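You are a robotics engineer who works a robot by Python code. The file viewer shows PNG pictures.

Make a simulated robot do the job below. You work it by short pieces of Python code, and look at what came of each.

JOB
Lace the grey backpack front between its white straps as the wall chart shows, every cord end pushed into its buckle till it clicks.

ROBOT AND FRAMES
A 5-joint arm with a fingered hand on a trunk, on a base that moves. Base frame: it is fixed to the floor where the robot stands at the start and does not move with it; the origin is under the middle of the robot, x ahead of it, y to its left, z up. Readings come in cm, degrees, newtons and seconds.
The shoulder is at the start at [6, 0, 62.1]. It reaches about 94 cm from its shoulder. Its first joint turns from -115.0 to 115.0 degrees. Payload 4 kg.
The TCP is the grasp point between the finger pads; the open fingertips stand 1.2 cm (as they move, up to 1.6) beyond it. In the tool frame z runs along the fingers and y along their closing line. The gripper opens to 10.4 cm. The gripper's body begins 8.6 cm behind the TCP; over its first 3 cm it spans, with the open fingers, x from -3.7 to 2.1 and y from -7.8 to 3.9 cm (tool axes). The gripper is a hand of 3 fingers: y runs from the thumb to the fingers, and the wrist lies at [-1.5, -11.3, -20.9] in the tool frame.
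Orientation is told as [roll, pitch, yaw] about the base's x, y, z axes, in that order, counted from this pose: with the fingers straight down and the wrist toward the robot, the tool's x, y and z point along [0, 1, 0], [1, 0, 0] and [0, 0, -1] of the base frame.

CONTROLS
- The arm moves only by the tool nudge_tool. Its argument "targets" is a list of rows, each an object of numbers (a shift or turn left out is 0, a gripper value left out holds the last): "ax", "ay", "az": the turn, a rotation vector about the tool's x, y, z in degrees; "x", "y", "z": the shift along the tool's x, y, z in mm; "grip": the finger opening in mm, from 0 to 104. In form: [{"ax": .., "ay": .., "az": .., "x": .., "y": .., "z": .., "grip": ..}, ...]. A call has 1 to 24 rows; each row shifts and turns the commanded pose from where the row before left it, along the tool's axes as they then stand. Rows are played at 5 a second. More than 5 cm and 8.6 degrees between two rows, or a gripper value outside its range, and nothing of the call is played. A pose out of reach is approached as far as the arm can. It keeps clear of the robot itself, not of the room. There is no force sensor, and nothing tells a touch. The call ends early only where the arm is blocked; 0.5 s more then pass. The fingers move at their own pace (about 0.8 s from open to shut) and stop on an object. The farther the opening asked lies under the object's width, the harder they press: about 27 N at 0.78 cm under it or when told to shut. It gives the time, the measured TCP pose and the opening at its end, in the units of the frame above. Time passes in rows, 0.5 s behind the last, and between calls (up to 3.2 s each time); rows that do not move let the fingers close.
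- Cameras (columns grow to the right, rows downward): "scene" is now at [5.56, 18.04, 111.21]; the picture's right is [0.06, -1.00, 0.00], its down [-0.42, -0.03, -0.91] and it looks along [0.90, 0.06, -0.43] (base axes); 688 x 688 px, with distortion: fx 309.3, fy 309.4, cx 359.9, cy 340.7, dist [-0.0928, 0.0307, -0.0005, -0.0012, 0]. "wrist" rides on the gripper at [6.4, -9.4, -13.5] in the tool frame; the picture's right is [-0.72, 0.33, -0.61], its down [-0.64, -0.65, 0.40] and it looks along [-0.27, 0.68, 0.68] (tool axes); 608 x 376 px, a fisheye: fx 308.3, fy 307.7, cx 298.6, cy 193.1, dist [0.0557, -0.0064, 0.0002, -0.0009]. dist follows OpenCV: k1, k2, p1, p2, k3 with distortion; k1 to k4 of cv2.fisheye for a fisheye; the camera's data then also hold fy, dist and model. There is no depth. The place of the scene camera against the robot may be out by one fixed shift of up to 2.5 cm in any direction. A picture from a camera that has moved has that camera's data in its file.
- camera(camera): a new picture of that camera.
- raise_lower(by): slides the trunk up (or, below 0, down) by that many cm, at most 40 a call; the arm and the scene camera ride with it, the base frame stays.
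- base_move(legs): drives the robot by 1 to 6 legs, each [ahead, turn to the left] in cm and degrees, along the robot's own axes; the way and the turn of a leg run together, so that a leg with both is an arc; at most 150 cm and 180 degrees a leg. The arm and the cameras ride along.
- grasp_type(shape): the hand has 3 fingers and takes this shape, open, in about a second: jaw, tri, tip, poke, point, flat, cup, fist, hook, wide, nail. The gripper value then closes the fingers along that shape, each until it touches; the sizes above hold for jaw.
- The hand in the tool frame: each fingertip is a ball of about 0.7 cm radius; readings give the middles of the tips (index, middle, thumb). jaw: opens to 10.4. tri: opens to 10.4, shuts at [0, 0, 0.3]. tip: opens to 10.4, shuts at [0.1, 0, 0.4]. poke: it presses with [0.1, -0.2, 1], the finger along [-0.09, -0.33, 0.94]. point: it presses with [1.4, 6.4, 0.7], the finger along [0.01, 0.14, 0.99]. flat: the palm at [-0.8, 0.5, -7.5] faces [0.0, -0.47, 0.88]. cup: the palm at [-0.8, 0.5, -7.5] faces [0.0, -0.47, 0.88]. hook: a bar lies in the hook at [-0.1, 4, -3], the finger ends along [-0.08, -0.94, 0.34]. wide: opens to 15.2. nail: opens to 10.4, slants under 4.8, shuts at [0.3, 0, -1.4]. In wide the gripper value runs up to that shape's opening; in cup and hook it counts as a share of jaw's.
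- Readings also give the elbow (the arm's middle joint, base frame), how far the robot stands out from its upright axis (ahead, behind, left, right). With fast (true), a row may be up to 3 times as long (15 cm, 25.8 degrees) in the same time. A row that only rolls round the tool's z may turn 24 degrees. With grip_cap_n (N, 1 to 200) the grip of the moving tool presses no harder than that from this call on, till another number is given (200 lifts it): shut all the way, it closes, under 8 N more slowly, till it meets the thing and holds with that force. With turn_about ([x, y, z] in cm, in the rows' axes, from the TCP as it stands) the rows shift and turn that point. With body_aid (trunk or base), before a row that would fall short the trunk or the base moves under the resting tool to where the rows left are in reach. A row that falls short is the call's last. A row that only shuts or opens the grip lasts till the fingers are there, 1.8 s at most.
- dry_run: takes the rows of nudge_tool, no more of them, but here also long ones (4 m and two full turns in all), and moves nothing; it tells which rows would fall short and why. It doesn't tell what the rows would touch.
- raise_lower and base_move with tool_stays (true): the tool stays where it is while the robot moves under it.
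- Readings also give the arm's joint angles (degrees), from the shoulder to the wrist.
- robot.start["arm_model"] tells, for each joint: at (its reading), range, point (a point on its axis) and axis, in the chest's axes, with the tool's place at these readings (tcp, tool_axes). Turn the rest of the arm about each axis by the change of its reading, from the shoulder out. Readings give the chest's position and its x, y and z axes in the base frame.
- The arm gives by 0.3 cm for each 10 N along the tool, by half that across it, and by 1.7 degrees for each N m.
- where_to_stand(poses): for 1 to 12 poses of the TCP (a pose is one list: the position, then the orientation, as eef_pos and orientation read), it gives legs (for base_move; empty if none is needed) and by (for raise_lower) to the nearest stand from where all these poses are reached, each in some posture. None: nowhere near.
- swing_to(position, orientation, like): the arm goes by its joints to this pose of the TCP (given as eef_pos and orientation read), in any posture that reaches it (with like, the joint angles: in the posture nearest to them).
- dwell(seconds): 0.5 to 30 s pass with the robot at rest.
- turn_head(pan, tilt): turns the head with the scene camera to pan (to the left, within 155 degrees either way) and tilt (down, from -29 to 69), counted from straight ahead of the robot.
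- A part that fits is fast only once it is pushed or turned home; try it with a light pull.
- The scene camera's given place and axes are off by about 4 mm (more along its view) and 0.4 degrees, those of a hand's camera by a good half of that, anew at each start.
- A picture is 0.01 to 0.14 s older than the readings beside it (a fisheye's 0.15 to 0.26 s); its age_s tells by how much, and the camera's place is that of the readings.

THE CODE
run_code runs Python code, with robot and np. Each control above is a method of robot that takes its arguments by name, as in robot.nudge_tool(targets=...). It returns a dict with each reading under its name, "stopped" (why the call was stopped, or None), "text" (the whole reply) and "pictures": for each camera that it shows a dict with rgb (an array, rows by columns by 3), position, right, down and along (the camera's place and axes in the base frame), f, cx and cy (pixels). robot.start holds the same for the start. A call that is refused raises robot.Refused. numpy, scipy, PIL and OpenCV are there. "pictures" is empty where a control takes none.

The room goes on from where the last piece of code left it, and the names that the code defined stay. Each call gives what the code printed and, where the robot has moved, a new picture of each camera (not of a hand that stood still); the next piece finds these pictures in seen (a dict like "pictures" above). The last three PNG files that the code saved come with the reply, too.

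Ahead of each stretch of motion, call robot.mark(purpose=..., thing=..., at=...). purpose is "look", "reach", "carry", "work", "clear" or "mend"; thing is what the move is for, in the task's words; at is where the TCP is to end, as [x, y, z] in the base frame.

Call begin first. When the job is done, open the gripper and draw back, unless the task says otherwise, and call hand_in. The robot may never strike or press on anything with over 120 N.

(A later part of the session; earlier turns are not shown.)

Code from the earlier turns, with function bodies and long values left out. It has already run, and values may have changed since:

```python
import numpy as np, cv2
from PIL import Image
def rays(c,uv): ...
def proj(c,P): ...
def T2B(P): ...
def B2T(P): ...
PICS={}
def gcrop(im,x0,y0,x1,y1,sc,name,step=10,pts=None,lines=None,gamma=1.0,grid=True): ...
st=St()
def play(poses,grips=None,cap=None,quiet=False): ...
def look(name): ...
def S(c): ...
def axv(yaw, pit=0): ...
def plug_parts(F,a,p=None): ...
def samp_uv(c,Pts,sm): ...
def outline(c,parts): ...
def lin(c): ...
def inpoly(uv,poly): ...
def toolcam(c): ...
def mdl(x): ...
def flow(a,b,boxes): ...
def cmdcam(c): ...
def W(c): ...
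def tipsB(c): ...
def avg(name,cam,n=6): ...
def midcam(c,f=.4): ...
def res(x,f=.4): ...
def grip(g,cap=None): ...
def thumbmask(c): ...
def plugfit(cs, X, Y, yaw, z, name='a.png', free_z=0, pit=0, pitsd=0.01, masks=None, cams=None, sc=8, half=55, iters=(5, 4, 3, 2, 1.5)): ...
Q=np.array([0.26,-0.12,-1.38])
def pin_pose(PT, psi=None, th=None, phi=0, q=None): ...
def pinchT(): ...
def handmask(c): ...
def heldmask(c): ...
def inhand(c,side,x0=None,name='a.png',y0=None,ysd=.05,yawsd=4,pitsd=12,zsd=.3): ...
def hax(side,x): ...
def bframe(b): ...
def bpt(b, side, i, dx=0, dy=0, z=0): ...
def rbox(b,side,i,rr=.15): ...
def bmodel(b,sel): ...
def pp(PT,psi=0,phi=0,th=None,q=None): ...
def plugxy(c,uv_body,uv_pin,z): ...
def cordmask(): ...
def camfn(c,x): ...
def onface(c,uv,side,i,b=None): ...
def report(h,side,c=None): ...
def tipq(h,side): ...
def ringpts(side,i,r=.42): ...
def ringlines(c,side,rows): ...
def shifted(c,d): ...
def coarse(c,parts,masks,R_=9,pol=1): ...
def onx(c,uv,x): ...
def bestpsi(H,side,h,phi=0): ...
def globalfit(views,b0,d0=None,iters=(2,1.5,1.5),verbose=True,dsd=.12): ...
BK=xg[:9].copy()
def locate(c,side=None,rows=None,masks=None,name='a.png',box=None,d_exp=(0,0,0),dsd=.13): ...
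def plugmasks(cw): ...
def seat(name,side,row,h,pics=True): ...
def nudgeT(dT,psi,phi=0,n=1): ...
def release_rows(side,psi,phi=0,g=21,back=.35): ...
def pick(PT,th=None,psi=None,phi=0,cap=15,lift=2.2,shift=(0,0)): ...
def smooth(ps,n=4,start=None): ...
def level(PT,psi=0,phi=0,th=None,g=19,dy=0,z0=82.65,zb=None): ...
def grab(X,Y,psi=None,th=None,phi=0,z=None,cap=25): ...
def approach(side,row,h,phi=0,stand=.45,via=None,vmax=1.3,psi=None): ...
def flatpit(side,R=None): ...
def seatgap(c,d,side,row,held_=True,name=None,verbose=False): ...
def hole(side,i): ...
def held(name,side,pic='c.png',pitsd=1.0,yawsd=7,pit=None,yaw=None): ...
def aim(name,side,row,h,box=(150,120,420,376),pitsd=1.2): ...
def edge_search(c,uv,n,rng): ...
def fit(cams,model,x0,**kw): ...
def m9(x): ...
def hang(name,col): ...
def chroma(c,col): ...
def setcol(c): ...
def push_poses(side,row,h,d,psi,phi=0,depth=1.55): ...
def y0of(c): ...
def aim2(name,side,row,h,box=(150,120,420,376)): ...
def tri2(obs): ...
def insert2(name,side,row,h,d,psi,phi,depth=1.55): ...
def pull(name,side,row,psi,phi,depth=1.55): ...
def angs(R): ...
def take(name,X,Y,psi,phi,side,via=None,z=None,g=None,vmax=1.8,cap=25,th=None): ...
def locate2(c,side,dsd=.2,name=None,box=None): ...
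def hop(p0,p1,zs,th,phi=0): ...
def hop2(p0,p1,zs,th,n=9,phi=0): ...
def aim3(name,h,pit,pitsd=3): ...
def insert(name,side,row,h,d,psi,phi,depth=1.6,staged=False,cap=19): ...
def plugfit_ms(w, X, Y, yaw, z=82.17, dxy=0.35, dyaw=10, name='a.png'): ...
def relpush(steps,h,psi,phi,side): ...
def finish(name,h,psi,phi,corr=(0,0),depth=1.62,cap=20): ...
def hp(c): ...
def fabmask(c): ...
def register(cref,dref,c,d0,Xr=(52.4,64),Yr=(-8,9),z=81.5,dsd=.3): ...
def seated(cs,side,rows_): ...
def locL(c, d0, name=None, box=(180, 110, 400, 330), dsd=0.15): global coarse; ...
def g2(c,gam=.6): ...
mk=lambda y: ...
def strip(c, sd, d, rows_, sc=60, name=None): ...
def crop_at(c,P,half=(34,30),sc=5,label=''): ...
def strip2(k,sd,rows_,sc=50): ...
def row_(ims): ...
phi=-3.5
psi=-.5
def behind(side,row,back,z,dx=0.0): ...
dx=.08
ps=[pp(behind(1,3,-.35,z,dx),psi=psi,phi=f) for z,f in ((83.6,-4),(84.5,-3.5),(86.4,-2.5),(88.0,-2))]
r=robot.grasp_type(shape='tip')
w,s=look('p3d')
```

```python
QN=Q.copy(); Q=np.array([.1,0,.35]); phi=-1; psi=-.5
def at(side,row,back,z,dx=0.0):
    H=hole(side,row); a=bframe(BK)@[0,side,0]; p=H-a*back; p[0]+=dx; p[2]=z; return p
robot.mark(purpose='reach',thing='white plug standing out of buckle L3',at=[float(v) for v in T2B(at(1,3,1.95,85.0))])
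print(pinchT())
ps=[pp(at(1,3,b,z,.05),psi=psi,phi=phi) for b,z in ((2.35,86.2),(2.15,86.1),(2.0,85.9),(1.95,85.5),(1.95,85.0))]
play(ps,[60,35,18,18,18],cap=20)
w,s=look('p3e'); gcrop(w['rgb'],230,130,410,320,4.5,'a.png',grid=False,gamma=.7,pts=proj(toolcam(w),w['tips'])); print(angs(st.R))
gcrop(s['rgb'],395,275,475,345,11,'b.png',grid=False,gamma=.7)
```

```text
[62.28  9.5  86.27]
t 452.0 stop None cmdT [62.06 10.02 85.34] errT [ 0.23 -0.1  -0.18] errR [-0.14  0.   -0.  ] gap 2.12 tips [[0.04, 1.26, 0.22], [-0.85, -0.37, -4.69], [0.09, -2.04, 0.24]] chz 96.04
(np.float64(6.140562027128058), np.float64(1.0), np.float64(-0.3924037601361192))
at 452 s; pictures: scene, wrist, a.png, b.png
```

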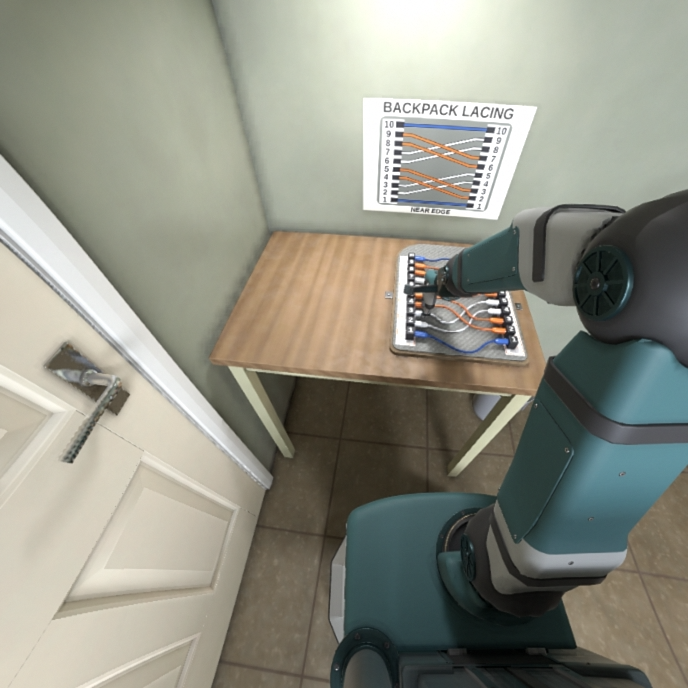

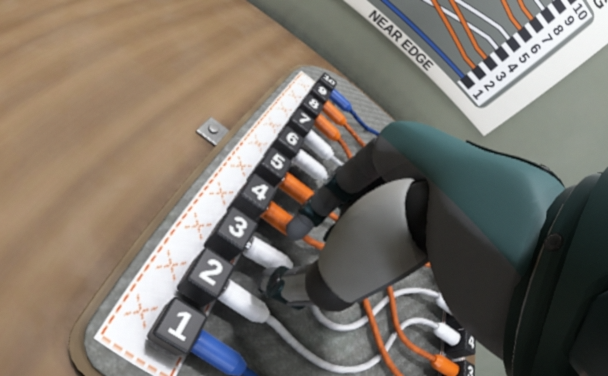

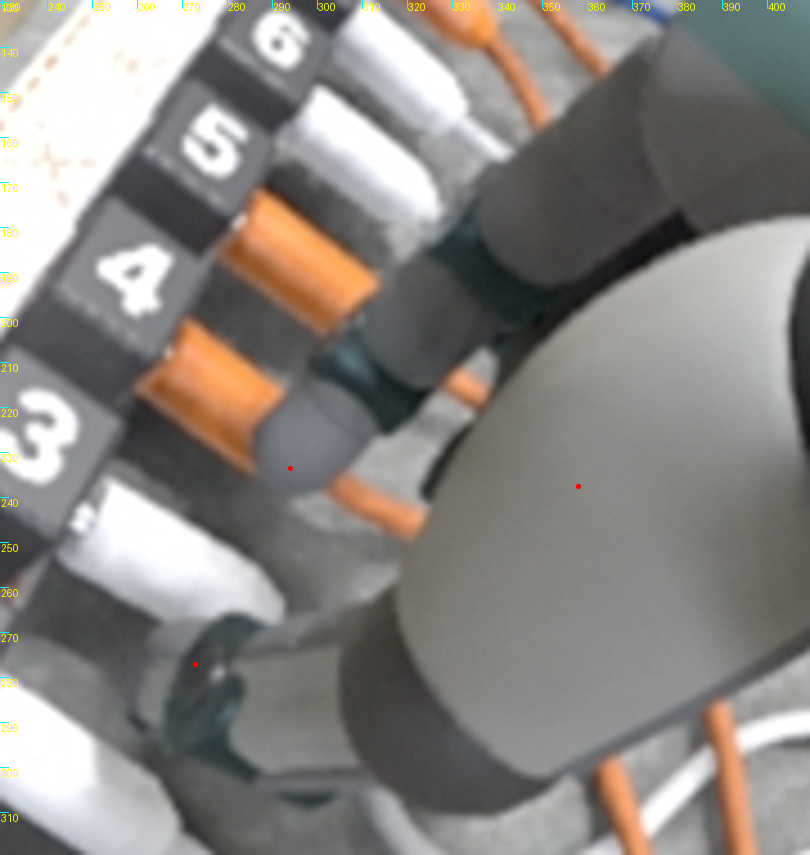

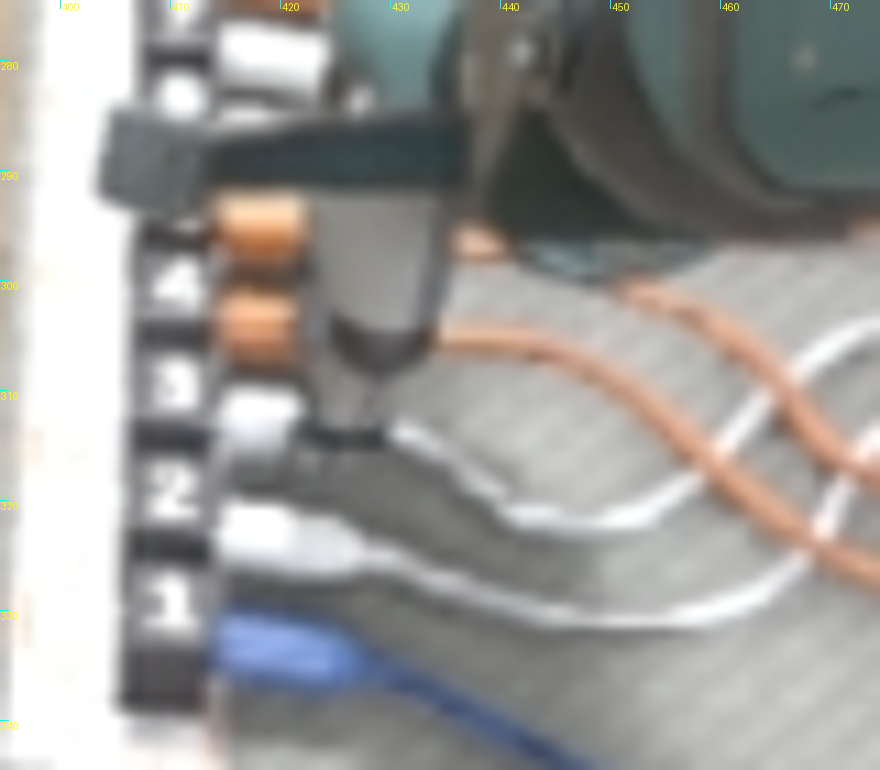

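```python
w,s=look('p3f'); t=toolcam(w)
def onx(t,uv,x):
    d=rays(t,np.array(uv,float))[0]; return np.round(t['position']+d*(x-t['position'][0])/d[0],2)
A=gcrop(w['rgb'],245,160,365,320,5.5,None,grid=True,gamma=.6,pts=proj(t,w['tips'])); c=PICS['wp3b']; B=gcrop(c['rgb'],245,160,365,320,5.5,None,grid=True,gamma=.6,pts=proj(toolcam(c),c['tips']))
Image.fromarray(np.hstack([A,B])).save('a.png')
for x in (0.1,.4):
    print(x,'tip: idx',onx(t,[293,231],x),onx(t,[311,212],x),onx(t,[338,190],x),'thumb',onx(t,[272,277],x),onx(t,[285,286],x))
    print(x,'nail: idx',onx(t,[307,222],x),onx(t,[319,197],x),onx(t,[340,175],x),'thumb',onx(t,[298,258],x),onx(t,[292,289],x))
```

```text
0.1 tip: idx [0.1  1.5  0.38] [ 0.1   2.55 -0.87] [ 0.1   3.3  -2.98] thumb [ 0.1  -2.01  0.35] [ 0.1  -3.01 -1.47]
0.1 nail: idx [ 0.1   1.68 -0.9 ] [ 0.1   3.82 -1.08] [ 0.1   5.03 -2.59] thumb [ 0.1  -1.28 -1.59] [ 0.1  -3.34 -2.23]
0.4 tip: idx [ 0.4   0.97 -0.28] [ 0.4   1.97 -1.46] [ 0.4   2.69 -3.48] thumb [ 0.4  -2.37 -0.3 ] [ 0.4  -3.33 -2.04]
0.4 nail: idx [ 0.4   1.14 -1.49] [ 0.4   3.18 -1.66] [ 0.4   4.33 -3.1 ] thumb [ 0.4  -1.68 -2.15] [ 0.4  -3.65 -2.76]
at 452 s; pictures: a.png
```

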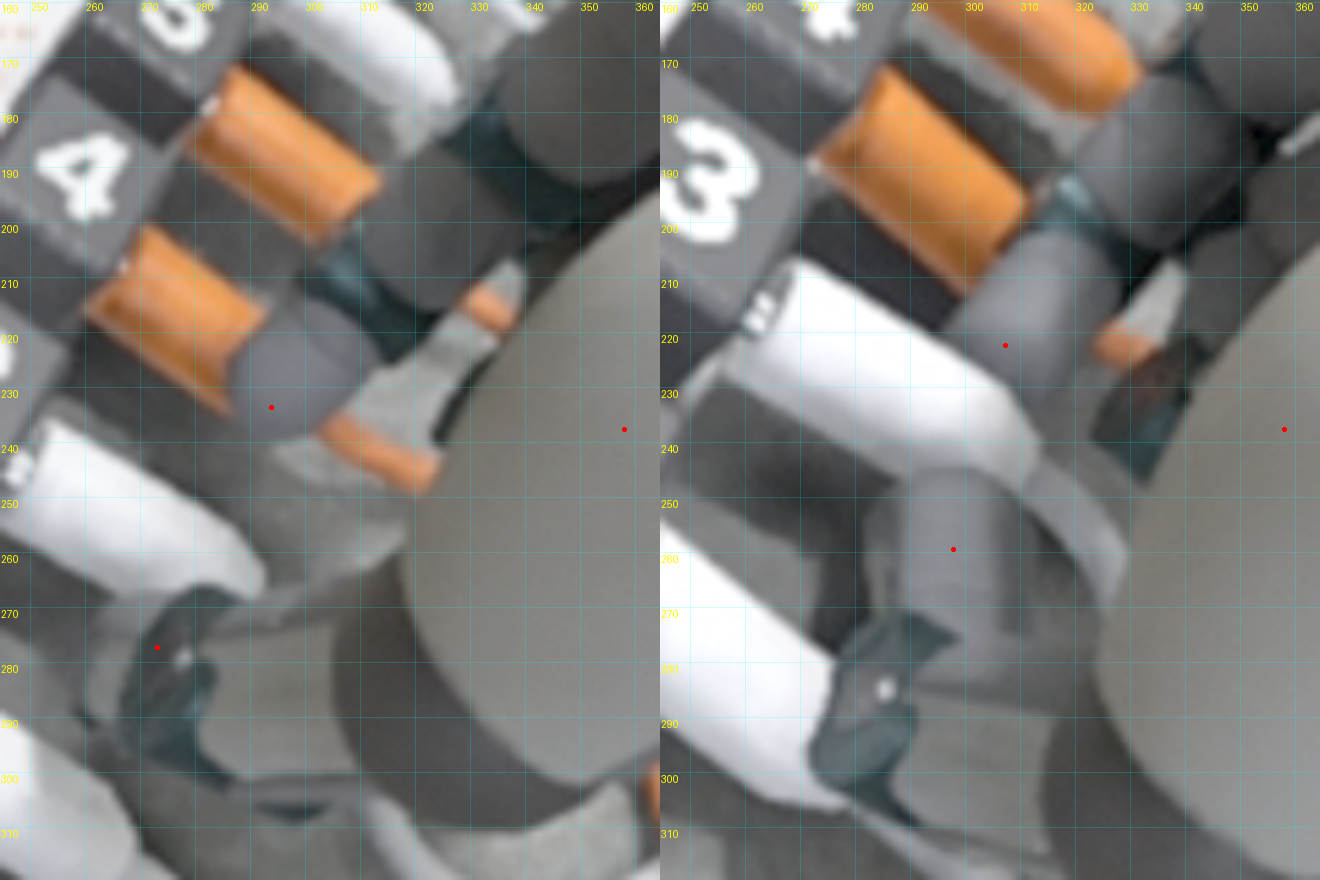

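```python
robot.mark(purpose='reach',thing='white plug standing out of buckle L3',at=[float(v) for v in T2B(at(1,3,1.8,83.1))])
ps=[pp(at(1,3,b,z,d_),psi=psi,phi=phi) for b,z,d_ in ((1.85,84.1,.3),(1.8,83.3,.32),(1.8,83.12,.3))]
play(ps+[ps[-1]]*2,[None,None,None,0,0],cap=20)
w,s=look('p3g'); gcrop(w['rgb'],220,150,380,320,5,'a.png',grid=False,gamma=.7,pts=proj(toolcam(w),w['tips']))
Image.fromarray(row_([strip2(k,1,list(range(1,8))) for k in ('wp3c','wp3g')])).save('b.png')
```

```text
t 454.9 stop None cmdT [62.31 10.17 83.46] errT [ 0.22 -0.06 -0.07] errR [-0.14  0.    0.1 ] gap 0.65 tips [[0.26, 0.78, 0.39], [-0.78, -0.33, -5.89], [-0.07, -1.04, 0.18]] chz 96.03
at 455 s; pictures: scene, wrist, a.png, b.png
```

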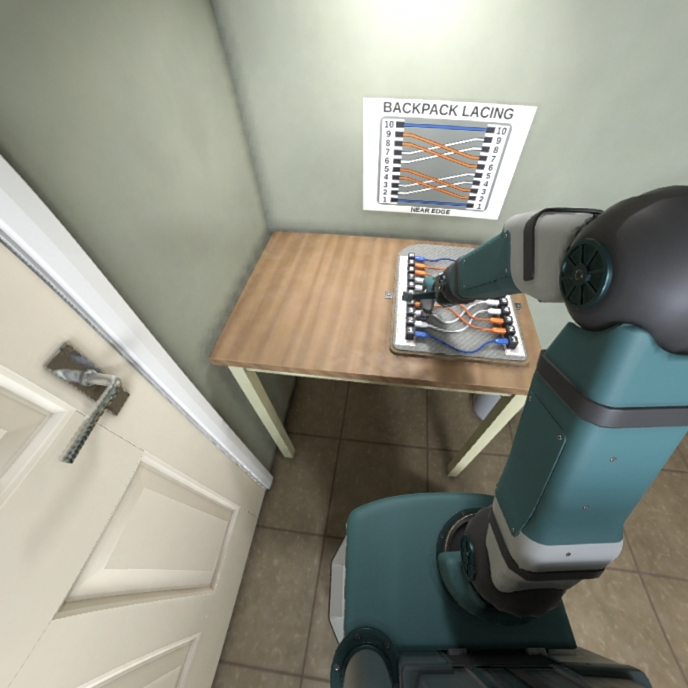

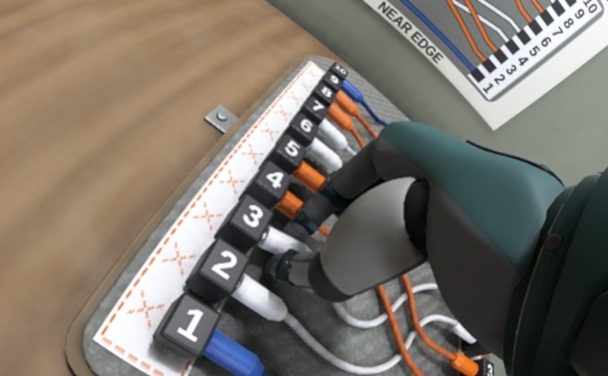

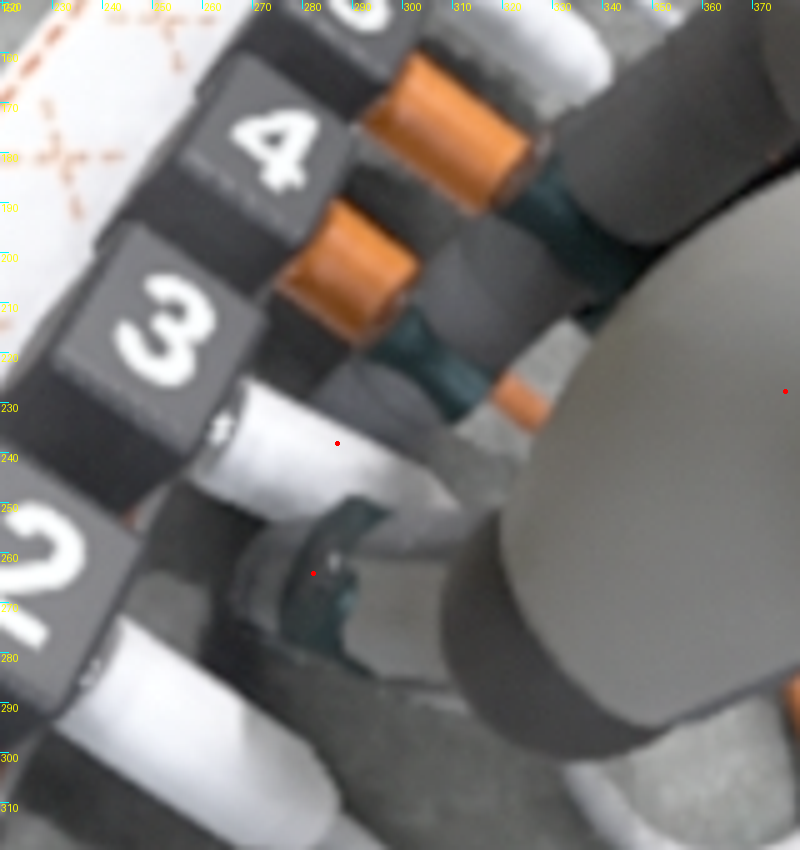

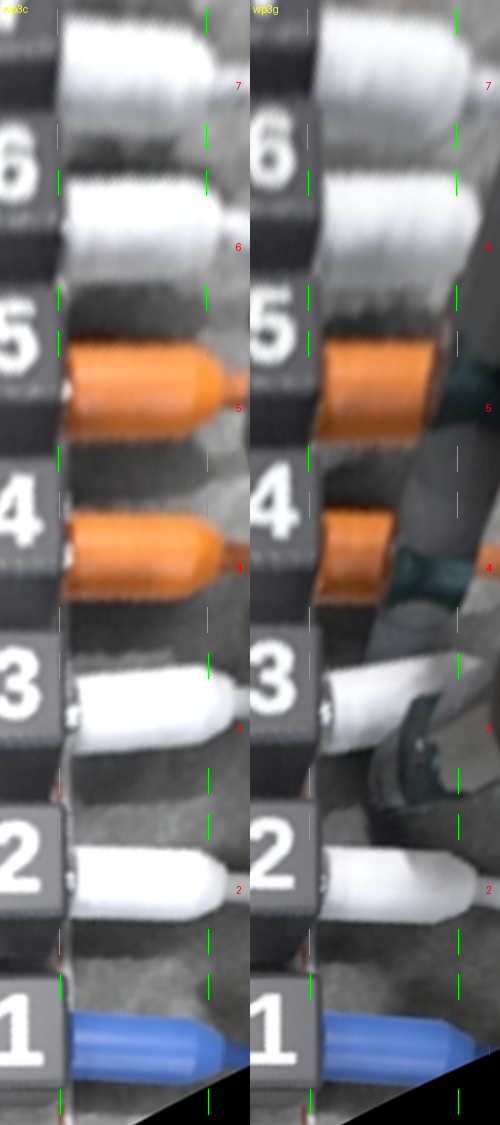

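```python
for k in ('wp3f','wp3g'):
    c=PICS[k]; e=B2T(c['Pm']-c['Pc']); d=locL(c,np.array([e[0]*.5,e[1]*.9,-.1]),name='a.png',box=(150,120,380,370))
    print(k,d,[np.round(B2T(c['Pc']+c['Rc']@c['tips'][i])+d-hole(1,3),2) for i in (0,2)])
cs=shifted(W(c),d); Hh=hole(1,3)
L=[]
for yaw,pit,col in ((90,0,(0,255,0,200)),(99,0,(255,0,0,200)),(90,-9,(0,0,255,200))):
    a=axv(yaw,pit); F=T2B(Hh)-a*.3; L.append((outline(cs,plug_parts(F,a))[0],col))
gcrop(c['rgb'],245,205,325,285,11,'b.png',grid=False,gamma=.6,lines=L,pts=proj(toolcam(c),c['tips']))
```

```text
offset [ 0.1   0.01 -0.23] sd [0.02 0.01 0.05] n 307 rms 0.24
wp3f [ 0.21 -0.07 -0.33] [array([ 1.52, -2.11,  1.76]), array([-1.77, -2.03,  1.69])]
offset [ 0.   -0.04 -0.22] sd [0.02 0.01 0.05] n 339 rms 0.27
wp3g [ 0.11 -0.1  -0.32] [array([ 1.2 , -1.74, -0.27]), array([-0.63, -2.08, -0.13])]
at 455 s; pictures: a.png, b.png
```

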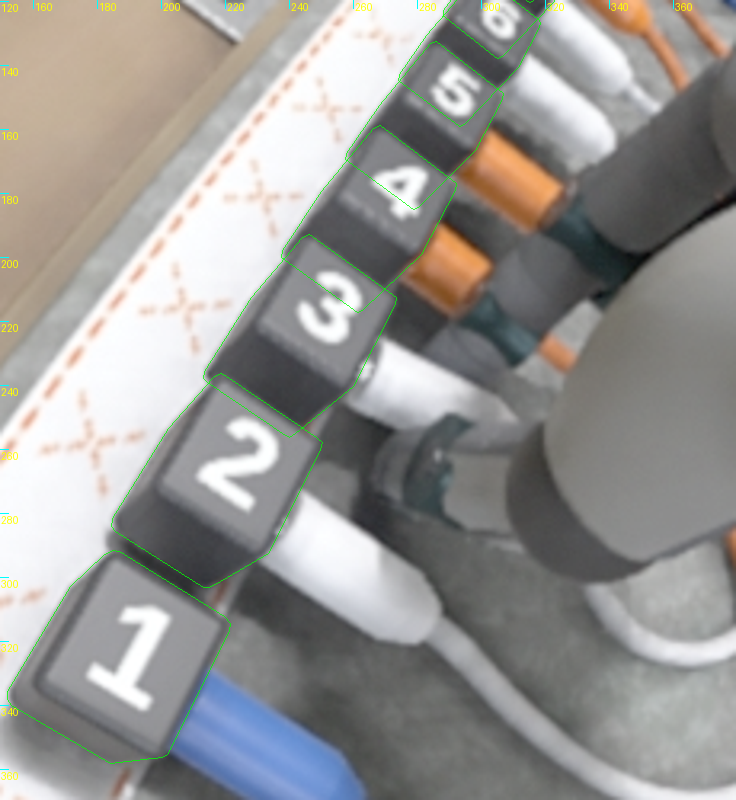

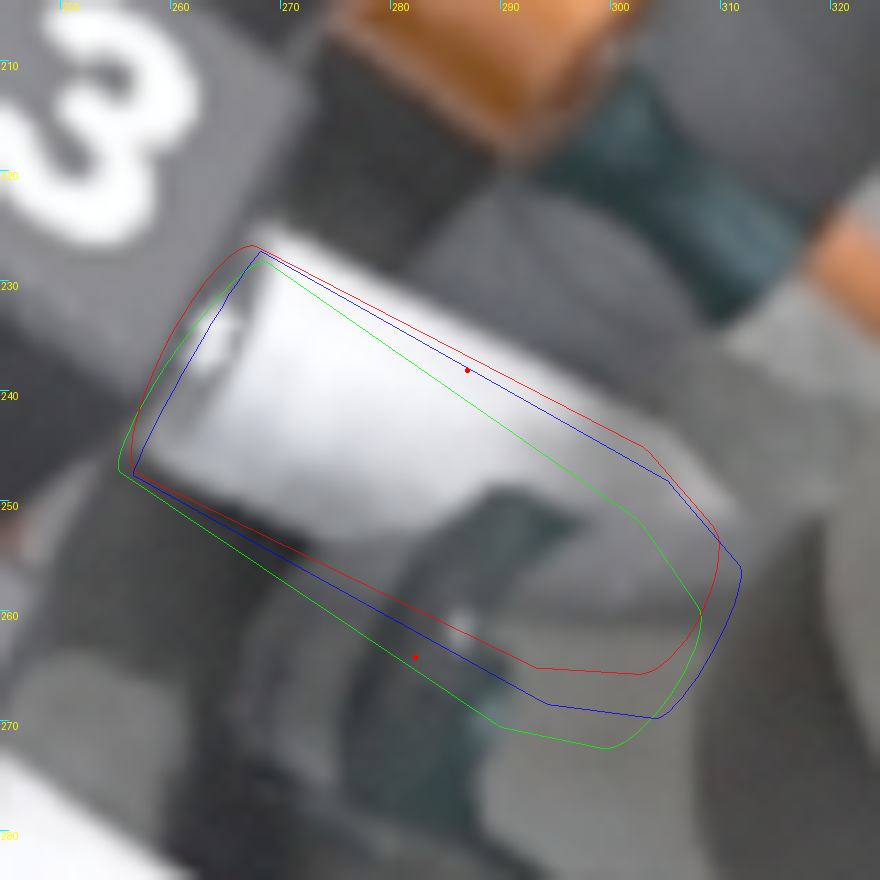

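```python
robot.mark(purpose='work',thing='white plug home into buckle L3',at=[float(v) for v in T2B(at(1,3,.8,83.1))])
ps=[pp(at(1,3,b,z,d_),psi=psi,phi=phi) for b,z,d_ in ((1.65,83.12,.03),(1.3,83.1,0),(1.0,83.08,0),(.72,83.06,0))]
play(ps,cap=20)
w,s=look('p3h'); c=w; e=B2T(c['Pm']-c['Pc']); d=locL(c,np.array([e[0]*.5,e[1]*.9,-.25]))
print(d,[np.round(B2T(c['Pc']+c['Rc']@c['tips'][i])+d-hole(1,3),2) for i in (0,2)])
cs=shifted(W(c),d); a=axv(90,0)
gcrop(c['rgb'],235,195,335,295,9,'a.png',grid=False,gamma=.6,lines=[outline(cs,plug_parts(T2B(hole(1,3))-a*.05,a))[0]],pts=proj(toolcam(c),c['tips']))
Image.fromarray(row_([strip2(k,1,list(range(1,8))) for k in ('wp3g','wp3h')])).save('b.png')
```

```text
t 456.1 stop None cmdT [62.   11.25 83.39] errT [ 0.13 -0.46 -0.31] errR [ 0.05  0.3  -0.5 ] gap 0.62 tips [[0.14, 0.8, 0.44], [-0.79, -0.28, -5.88], [-0.34, -0.92, 0.2]] chz 96.06
offset [ 0.15 -0.05 -0.26] sd [0.02 0.01 0.05] n 345 rms 0.40
[ 0.21 -0.47 -0.51] [array([ 1.02, -1.15, -0.58]), array([-0.71, -1.64, -0.44])]
at 456 s; pictures: scene, wrist, a.png, b.png
```

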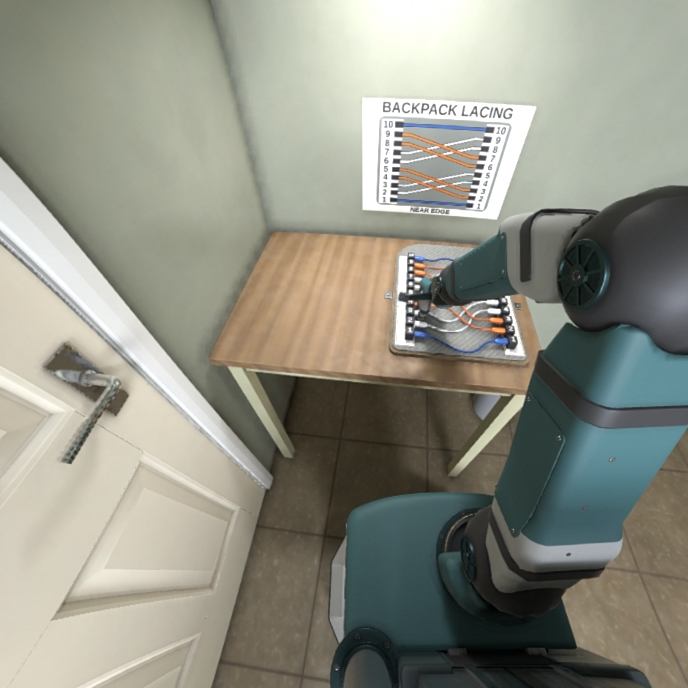

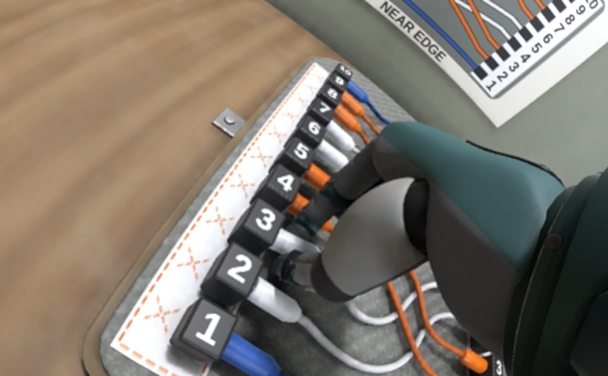

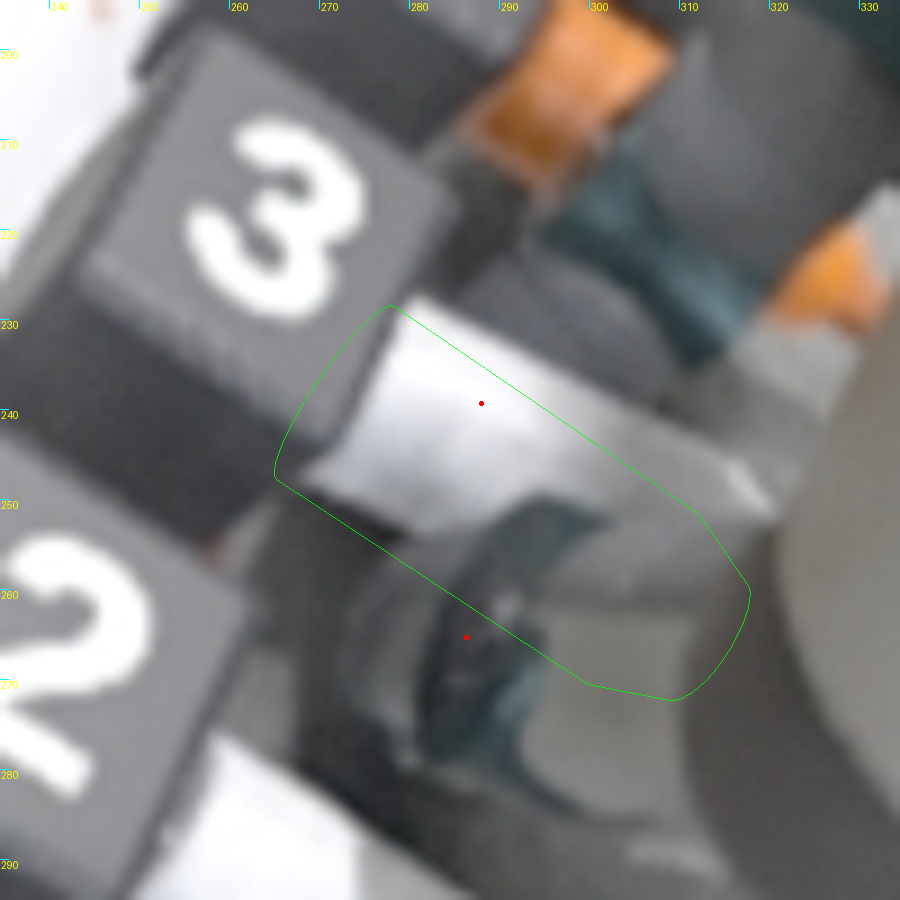

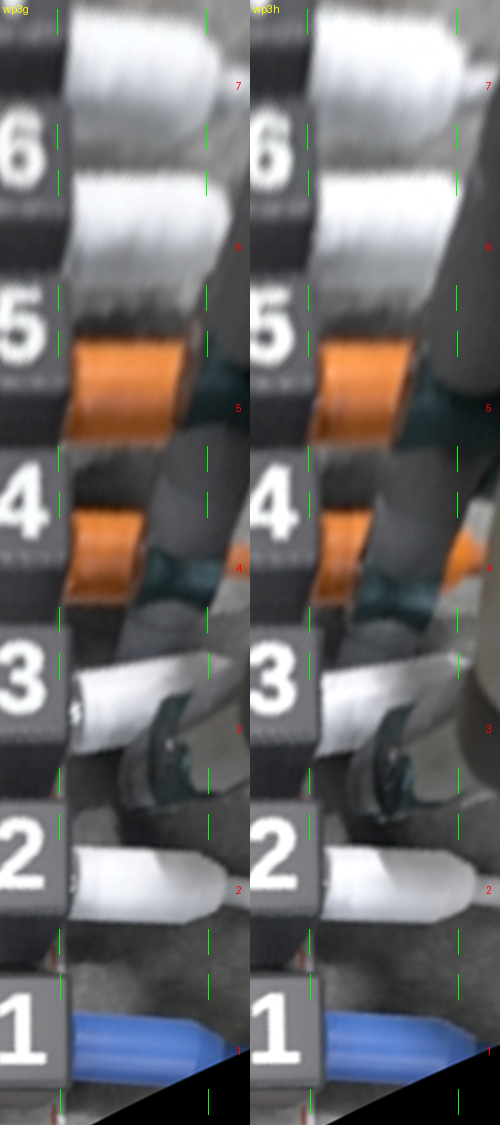

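```python
robot.mark(purpose='mend',thing='low grip on the plug in L3',at=[float(v) for v in T2B(at(1,3,1.65,83.45))])
ZP=83.45
ps=[pp(at(1,3,b,z,d_),psi=psi,phi=phi) for b,z,d_ in ((1.25,83.15,0),(1.55,83.4,.05),(1.65,ZP+.05,0))]
play(ps,[19,19,19],cap=20)
w,s=look('p3i'); c=w; e=B2T(c['Pm']-c['Pc']); d=locL(c,np.array([e[0]*.5,e[1]*.9,-.25]))
print(d,[np.round(B2T(c['Pc']+c['Rc']@c['tips'][i])+d-hole(1,3),2) for i in (0,2)])
cs=shifted(W(c),d); a=axv(90,0)
gcrop(c['rgb'],235,195,335,295,9,'a.png',grid=False,gamma=.6,lines=[outline(cs,plug_parts(T2B(hole(1,3))-a*.05,a))[0]],pts=proj(toolcam(c),c['tips']))
Image.fromarray(row_([strip2(k,1,list(range(1,8))) for k in ('wp3f','wp3g','wp3h','wp3i')])).save('b.png')
```

```text
t 457.2 stop None cmdT [62.   10.32 83.84] errT [ 0.15 -0.05  0.01] errR [ 0.01  0.1  -0.1 ] gap 2.05 tips [[-0.06, 1.73, 0.36], [-0.83, -0.35, -5.38], [-0.03, -1.75, 0.32]] chz 95.94
offset [ 0.08  0.06 -0.05] sd [0.02 0.01 0.05] n 338 rms 0.18
[ 0.16  0.02 -0.3 ] [array([ 1.89, -1.81,  0.14]), array([-1.59, -1.75,  0.12])]
at 457 s; pictures: scene, wrist, a.png, b.png
```

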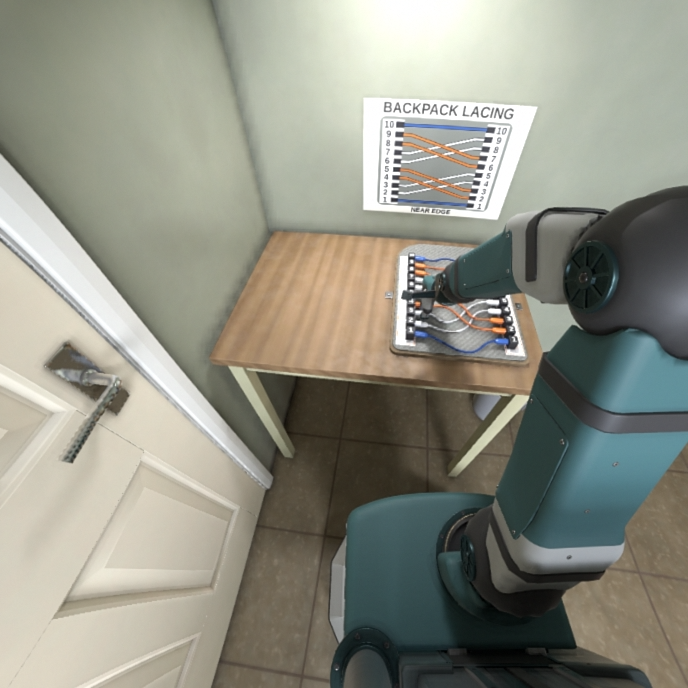

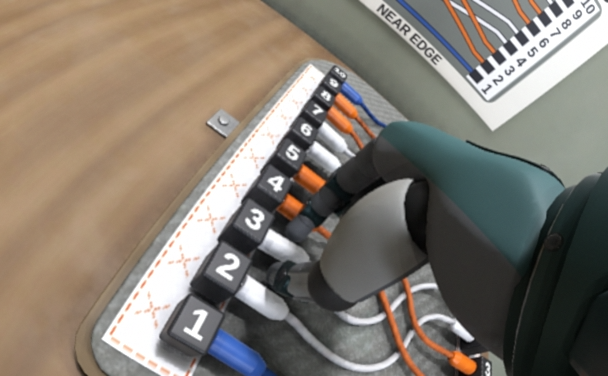

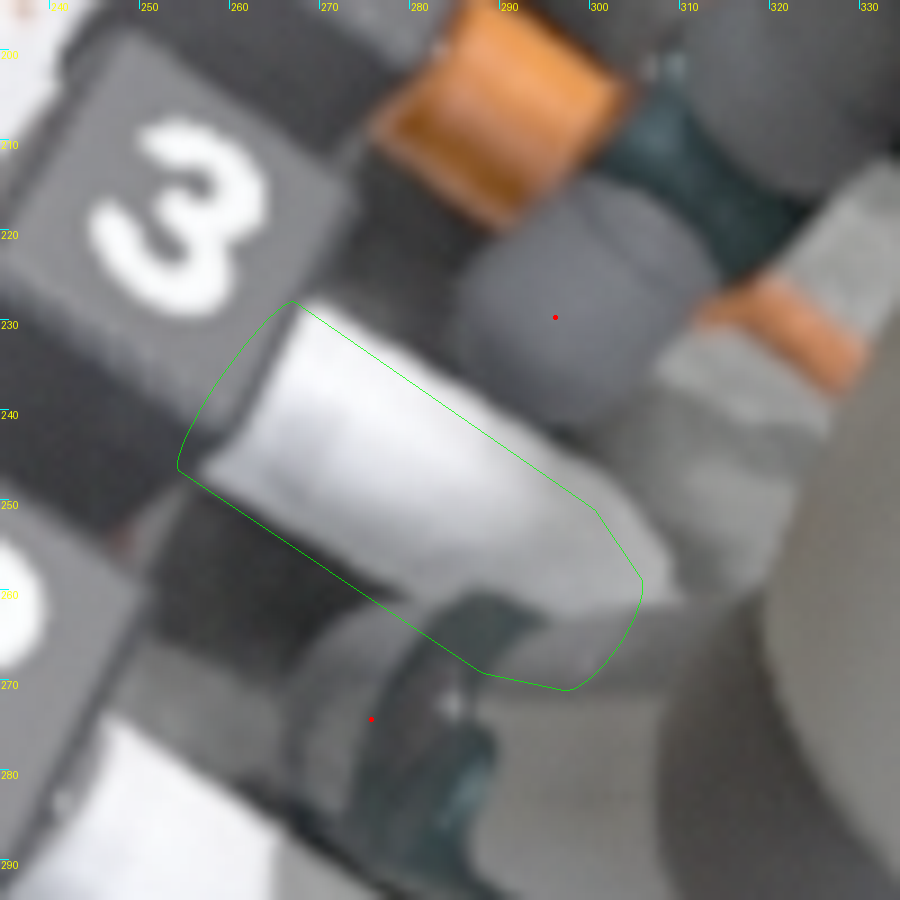

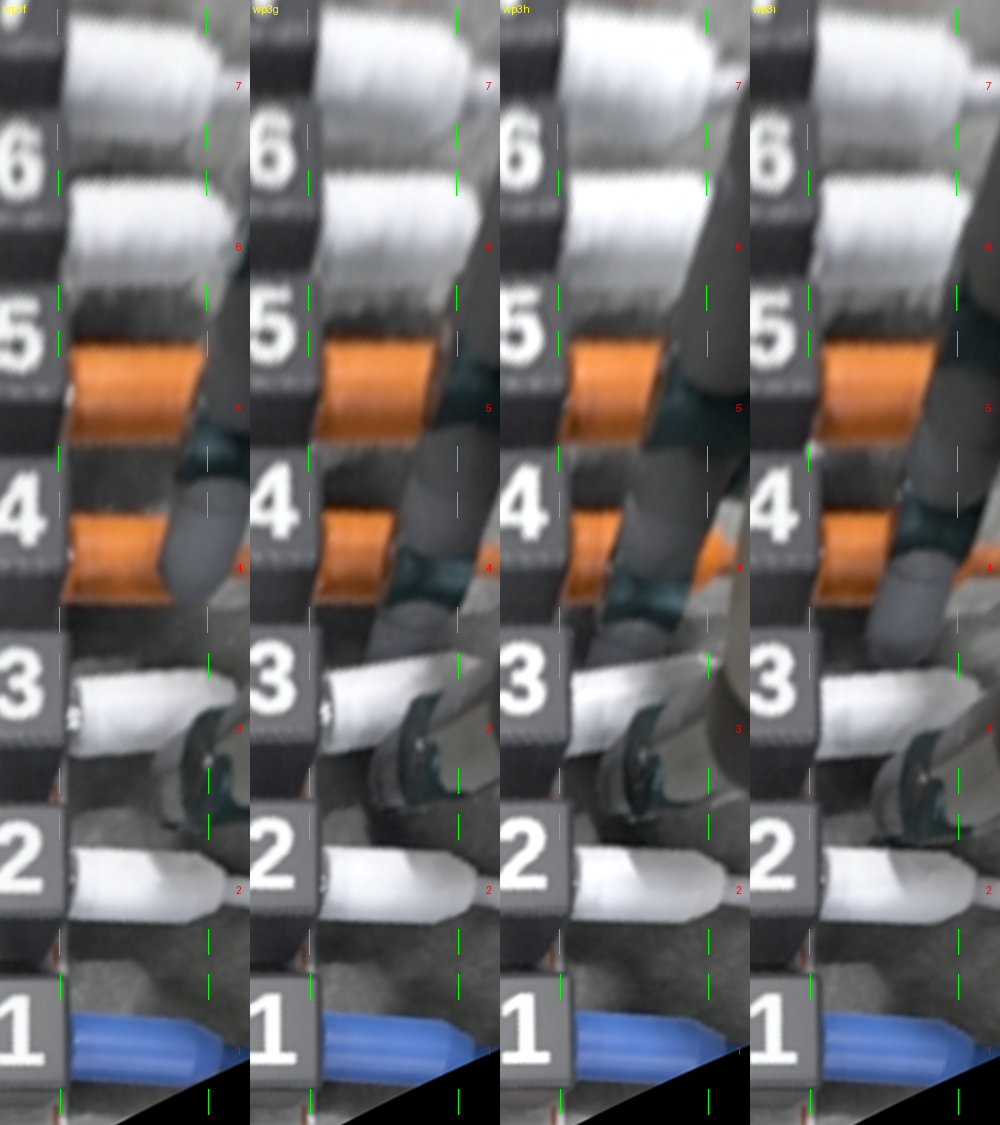

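```python
robot.mark(purpose='work',thing='white plug home into buckle L3',at=[float(v) for v in T2B(at(1,3,.7,83.45))])
def status(name,sd,i,ks=(),rows_=None):
    c,_=look(name); e=B2T(c['Pm']-c['Pc']); d=locL(c,np.array([e[0]*.5,e[1]*.9,-.25])) if sd>0 else locate2(c,-1)
    print(d,[np.round(B2T(c['Pc']+c['Rc']@c['tips'][j])+d-hole(sd,i),2) for j in (0,2)])
    cs=shifted(W(c),d); a=axv(90*sd,0)
    gcrop(c['rgb'],235,195,335,295,9,'a.png',grid=False,gamma=.6,lines=[outline(cs,plug_parts(T2B(hole(sd,i))-a*.05,a))[0]],pts=proj(toolcam(c),c['tips']))
    Image.fromarray(row_([strip2(k,sd,rows_ or list(range(1,8))) for k in list(ks)+['w'+name]])).save('b.png'); return c,d
ps=[pp(at(1,3,b,z,d_),psi=psi,phi=phi) for b,z,d_ in ((1.65,83.45,-.1),(1.65,83.45,-.1),(1.3,83.45,-.1),(.95,83.45,-.1),(.68,83.45,-.1))]
play(ps,[0,0,None,None,None],cap=20)
c,d=status('p3j',1,3,['wp3i'])
```

```text
t 458.7 stop None cmdT [61.9  11.29 83.78] errT [ 0.27 -0.5  -0.05] errR [-0.1  0.1 -0.2] gap 0.77 tips [[0.13, 1.22, 0.41], [-0.9, -0.36, -5.43], [-0.38, -1.01, 0.18]] chz 95.99
offset [ 0.04 -0.07 -0.15] sd [0.02 0.01 0.05] n 339 rms 0.29
[ 0.17 -0.52 -0.4 ] [array([ 1.29, -1.17, -0.05]), array([-0.94, -1.69,  0.08])]
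at 459 s; pictures: scene, wrist, a.png, b.png
```

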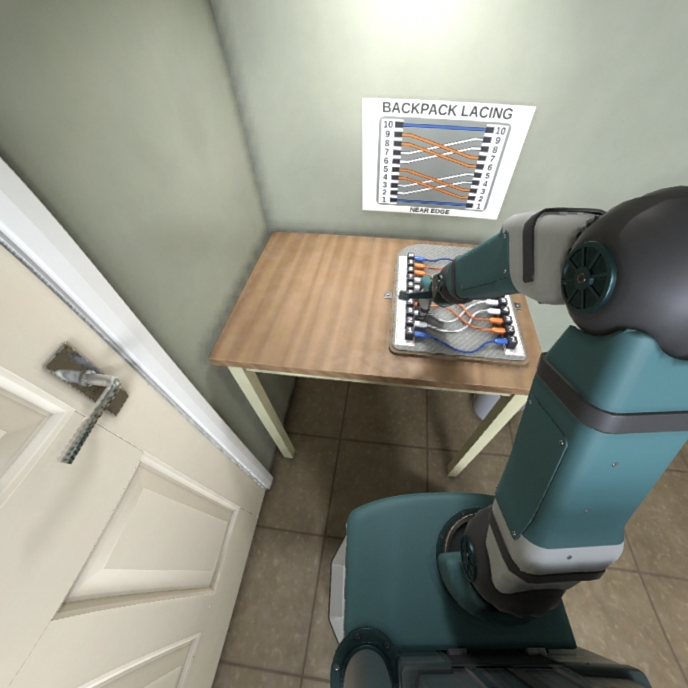

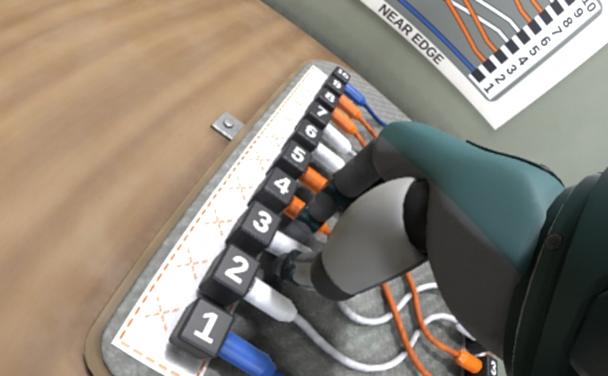

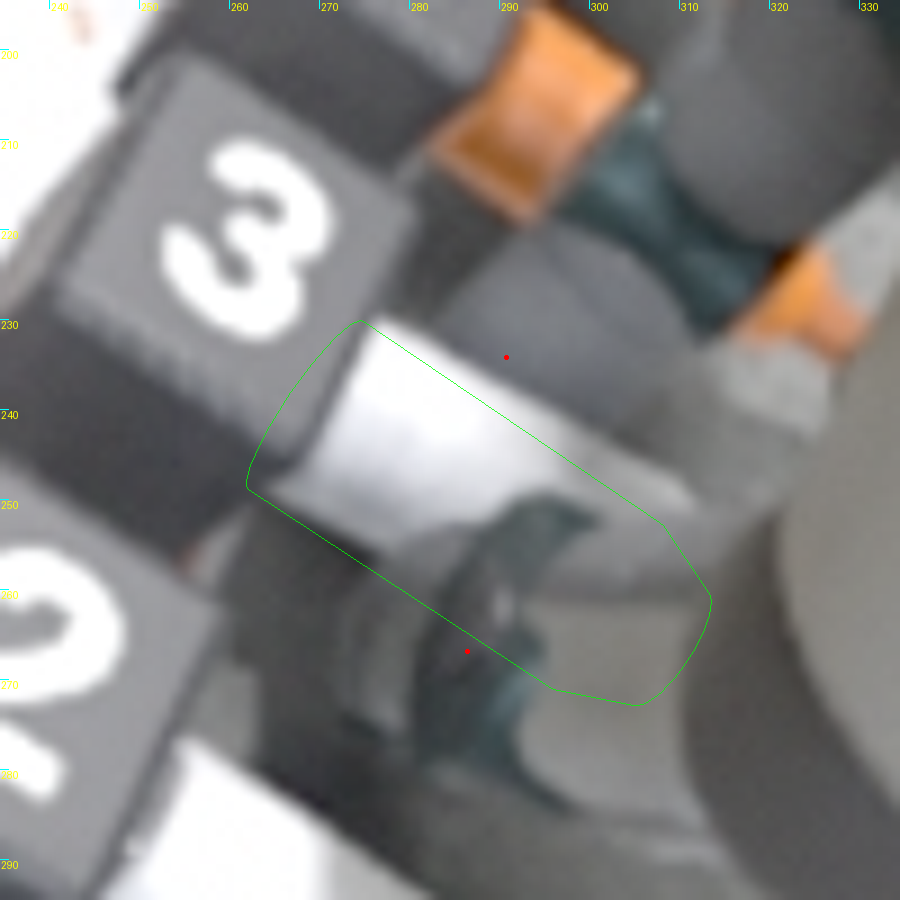

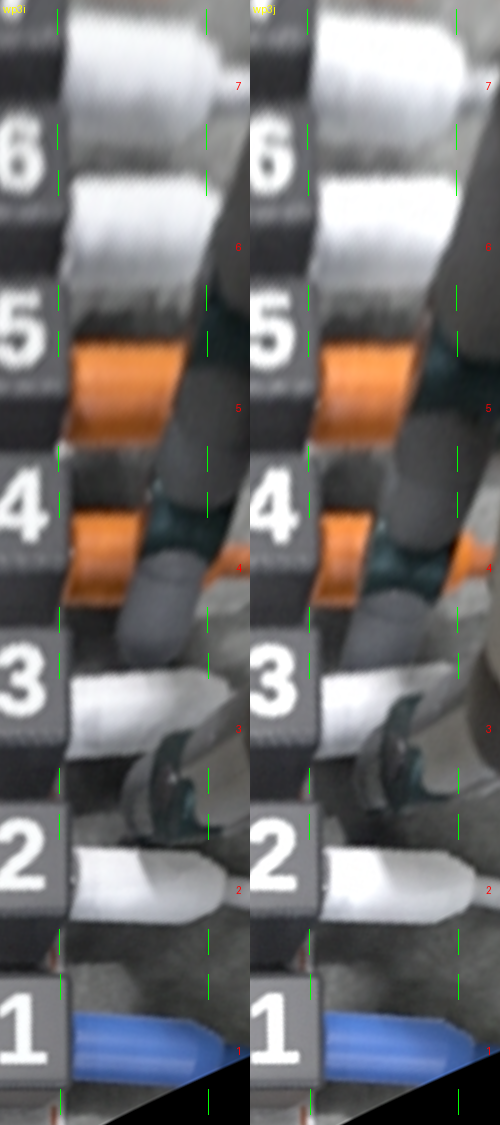

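```python
robot.mark(purpose='clear',thing='white plug in buckle L3',at=[float(v) for v in T2B(at(1,3,3.6,85.4,-1.6))])
ps=[pp(at(1,3,b,z,d_),psi=psi,phi=phi) for b,z,d_ in ((1.25,83.45,-.1),(1.45,83.6,-.1),(1.8,84.6,-.1),(2.7,85.3,-.6),(3.7,85.4,-1.6))]
play(ps,[19,19,19,19,19],cap=20)
w,s=look('p3k'); Image.fromarray(row_([strip2(k,1,list(range(1,8)),55) for k in ('wp3v','wp3k')])).save('b.png'); print(B2T(W(w)['position']))
gcrop(w['rgb'],150,130,330,330,4.5,'a.png',grid=False,gamma=.7)
```

```text
t 460.3 stop None cmdT [60.41  8.28 85.74] errT [ 0.32  0.07 -0.06] errR [ 0.15 -0.2  -0.2 ] gap 1.9 tips [[0.04, 1.73, 0.32], [-0.81, -0.31, -4.81], [-0.01, -1.8, 0.27]] chz 96.08
[50.34 13.73 99.7 ]
at 460 s; pictures: scene, wrist, b.png, a.png
```

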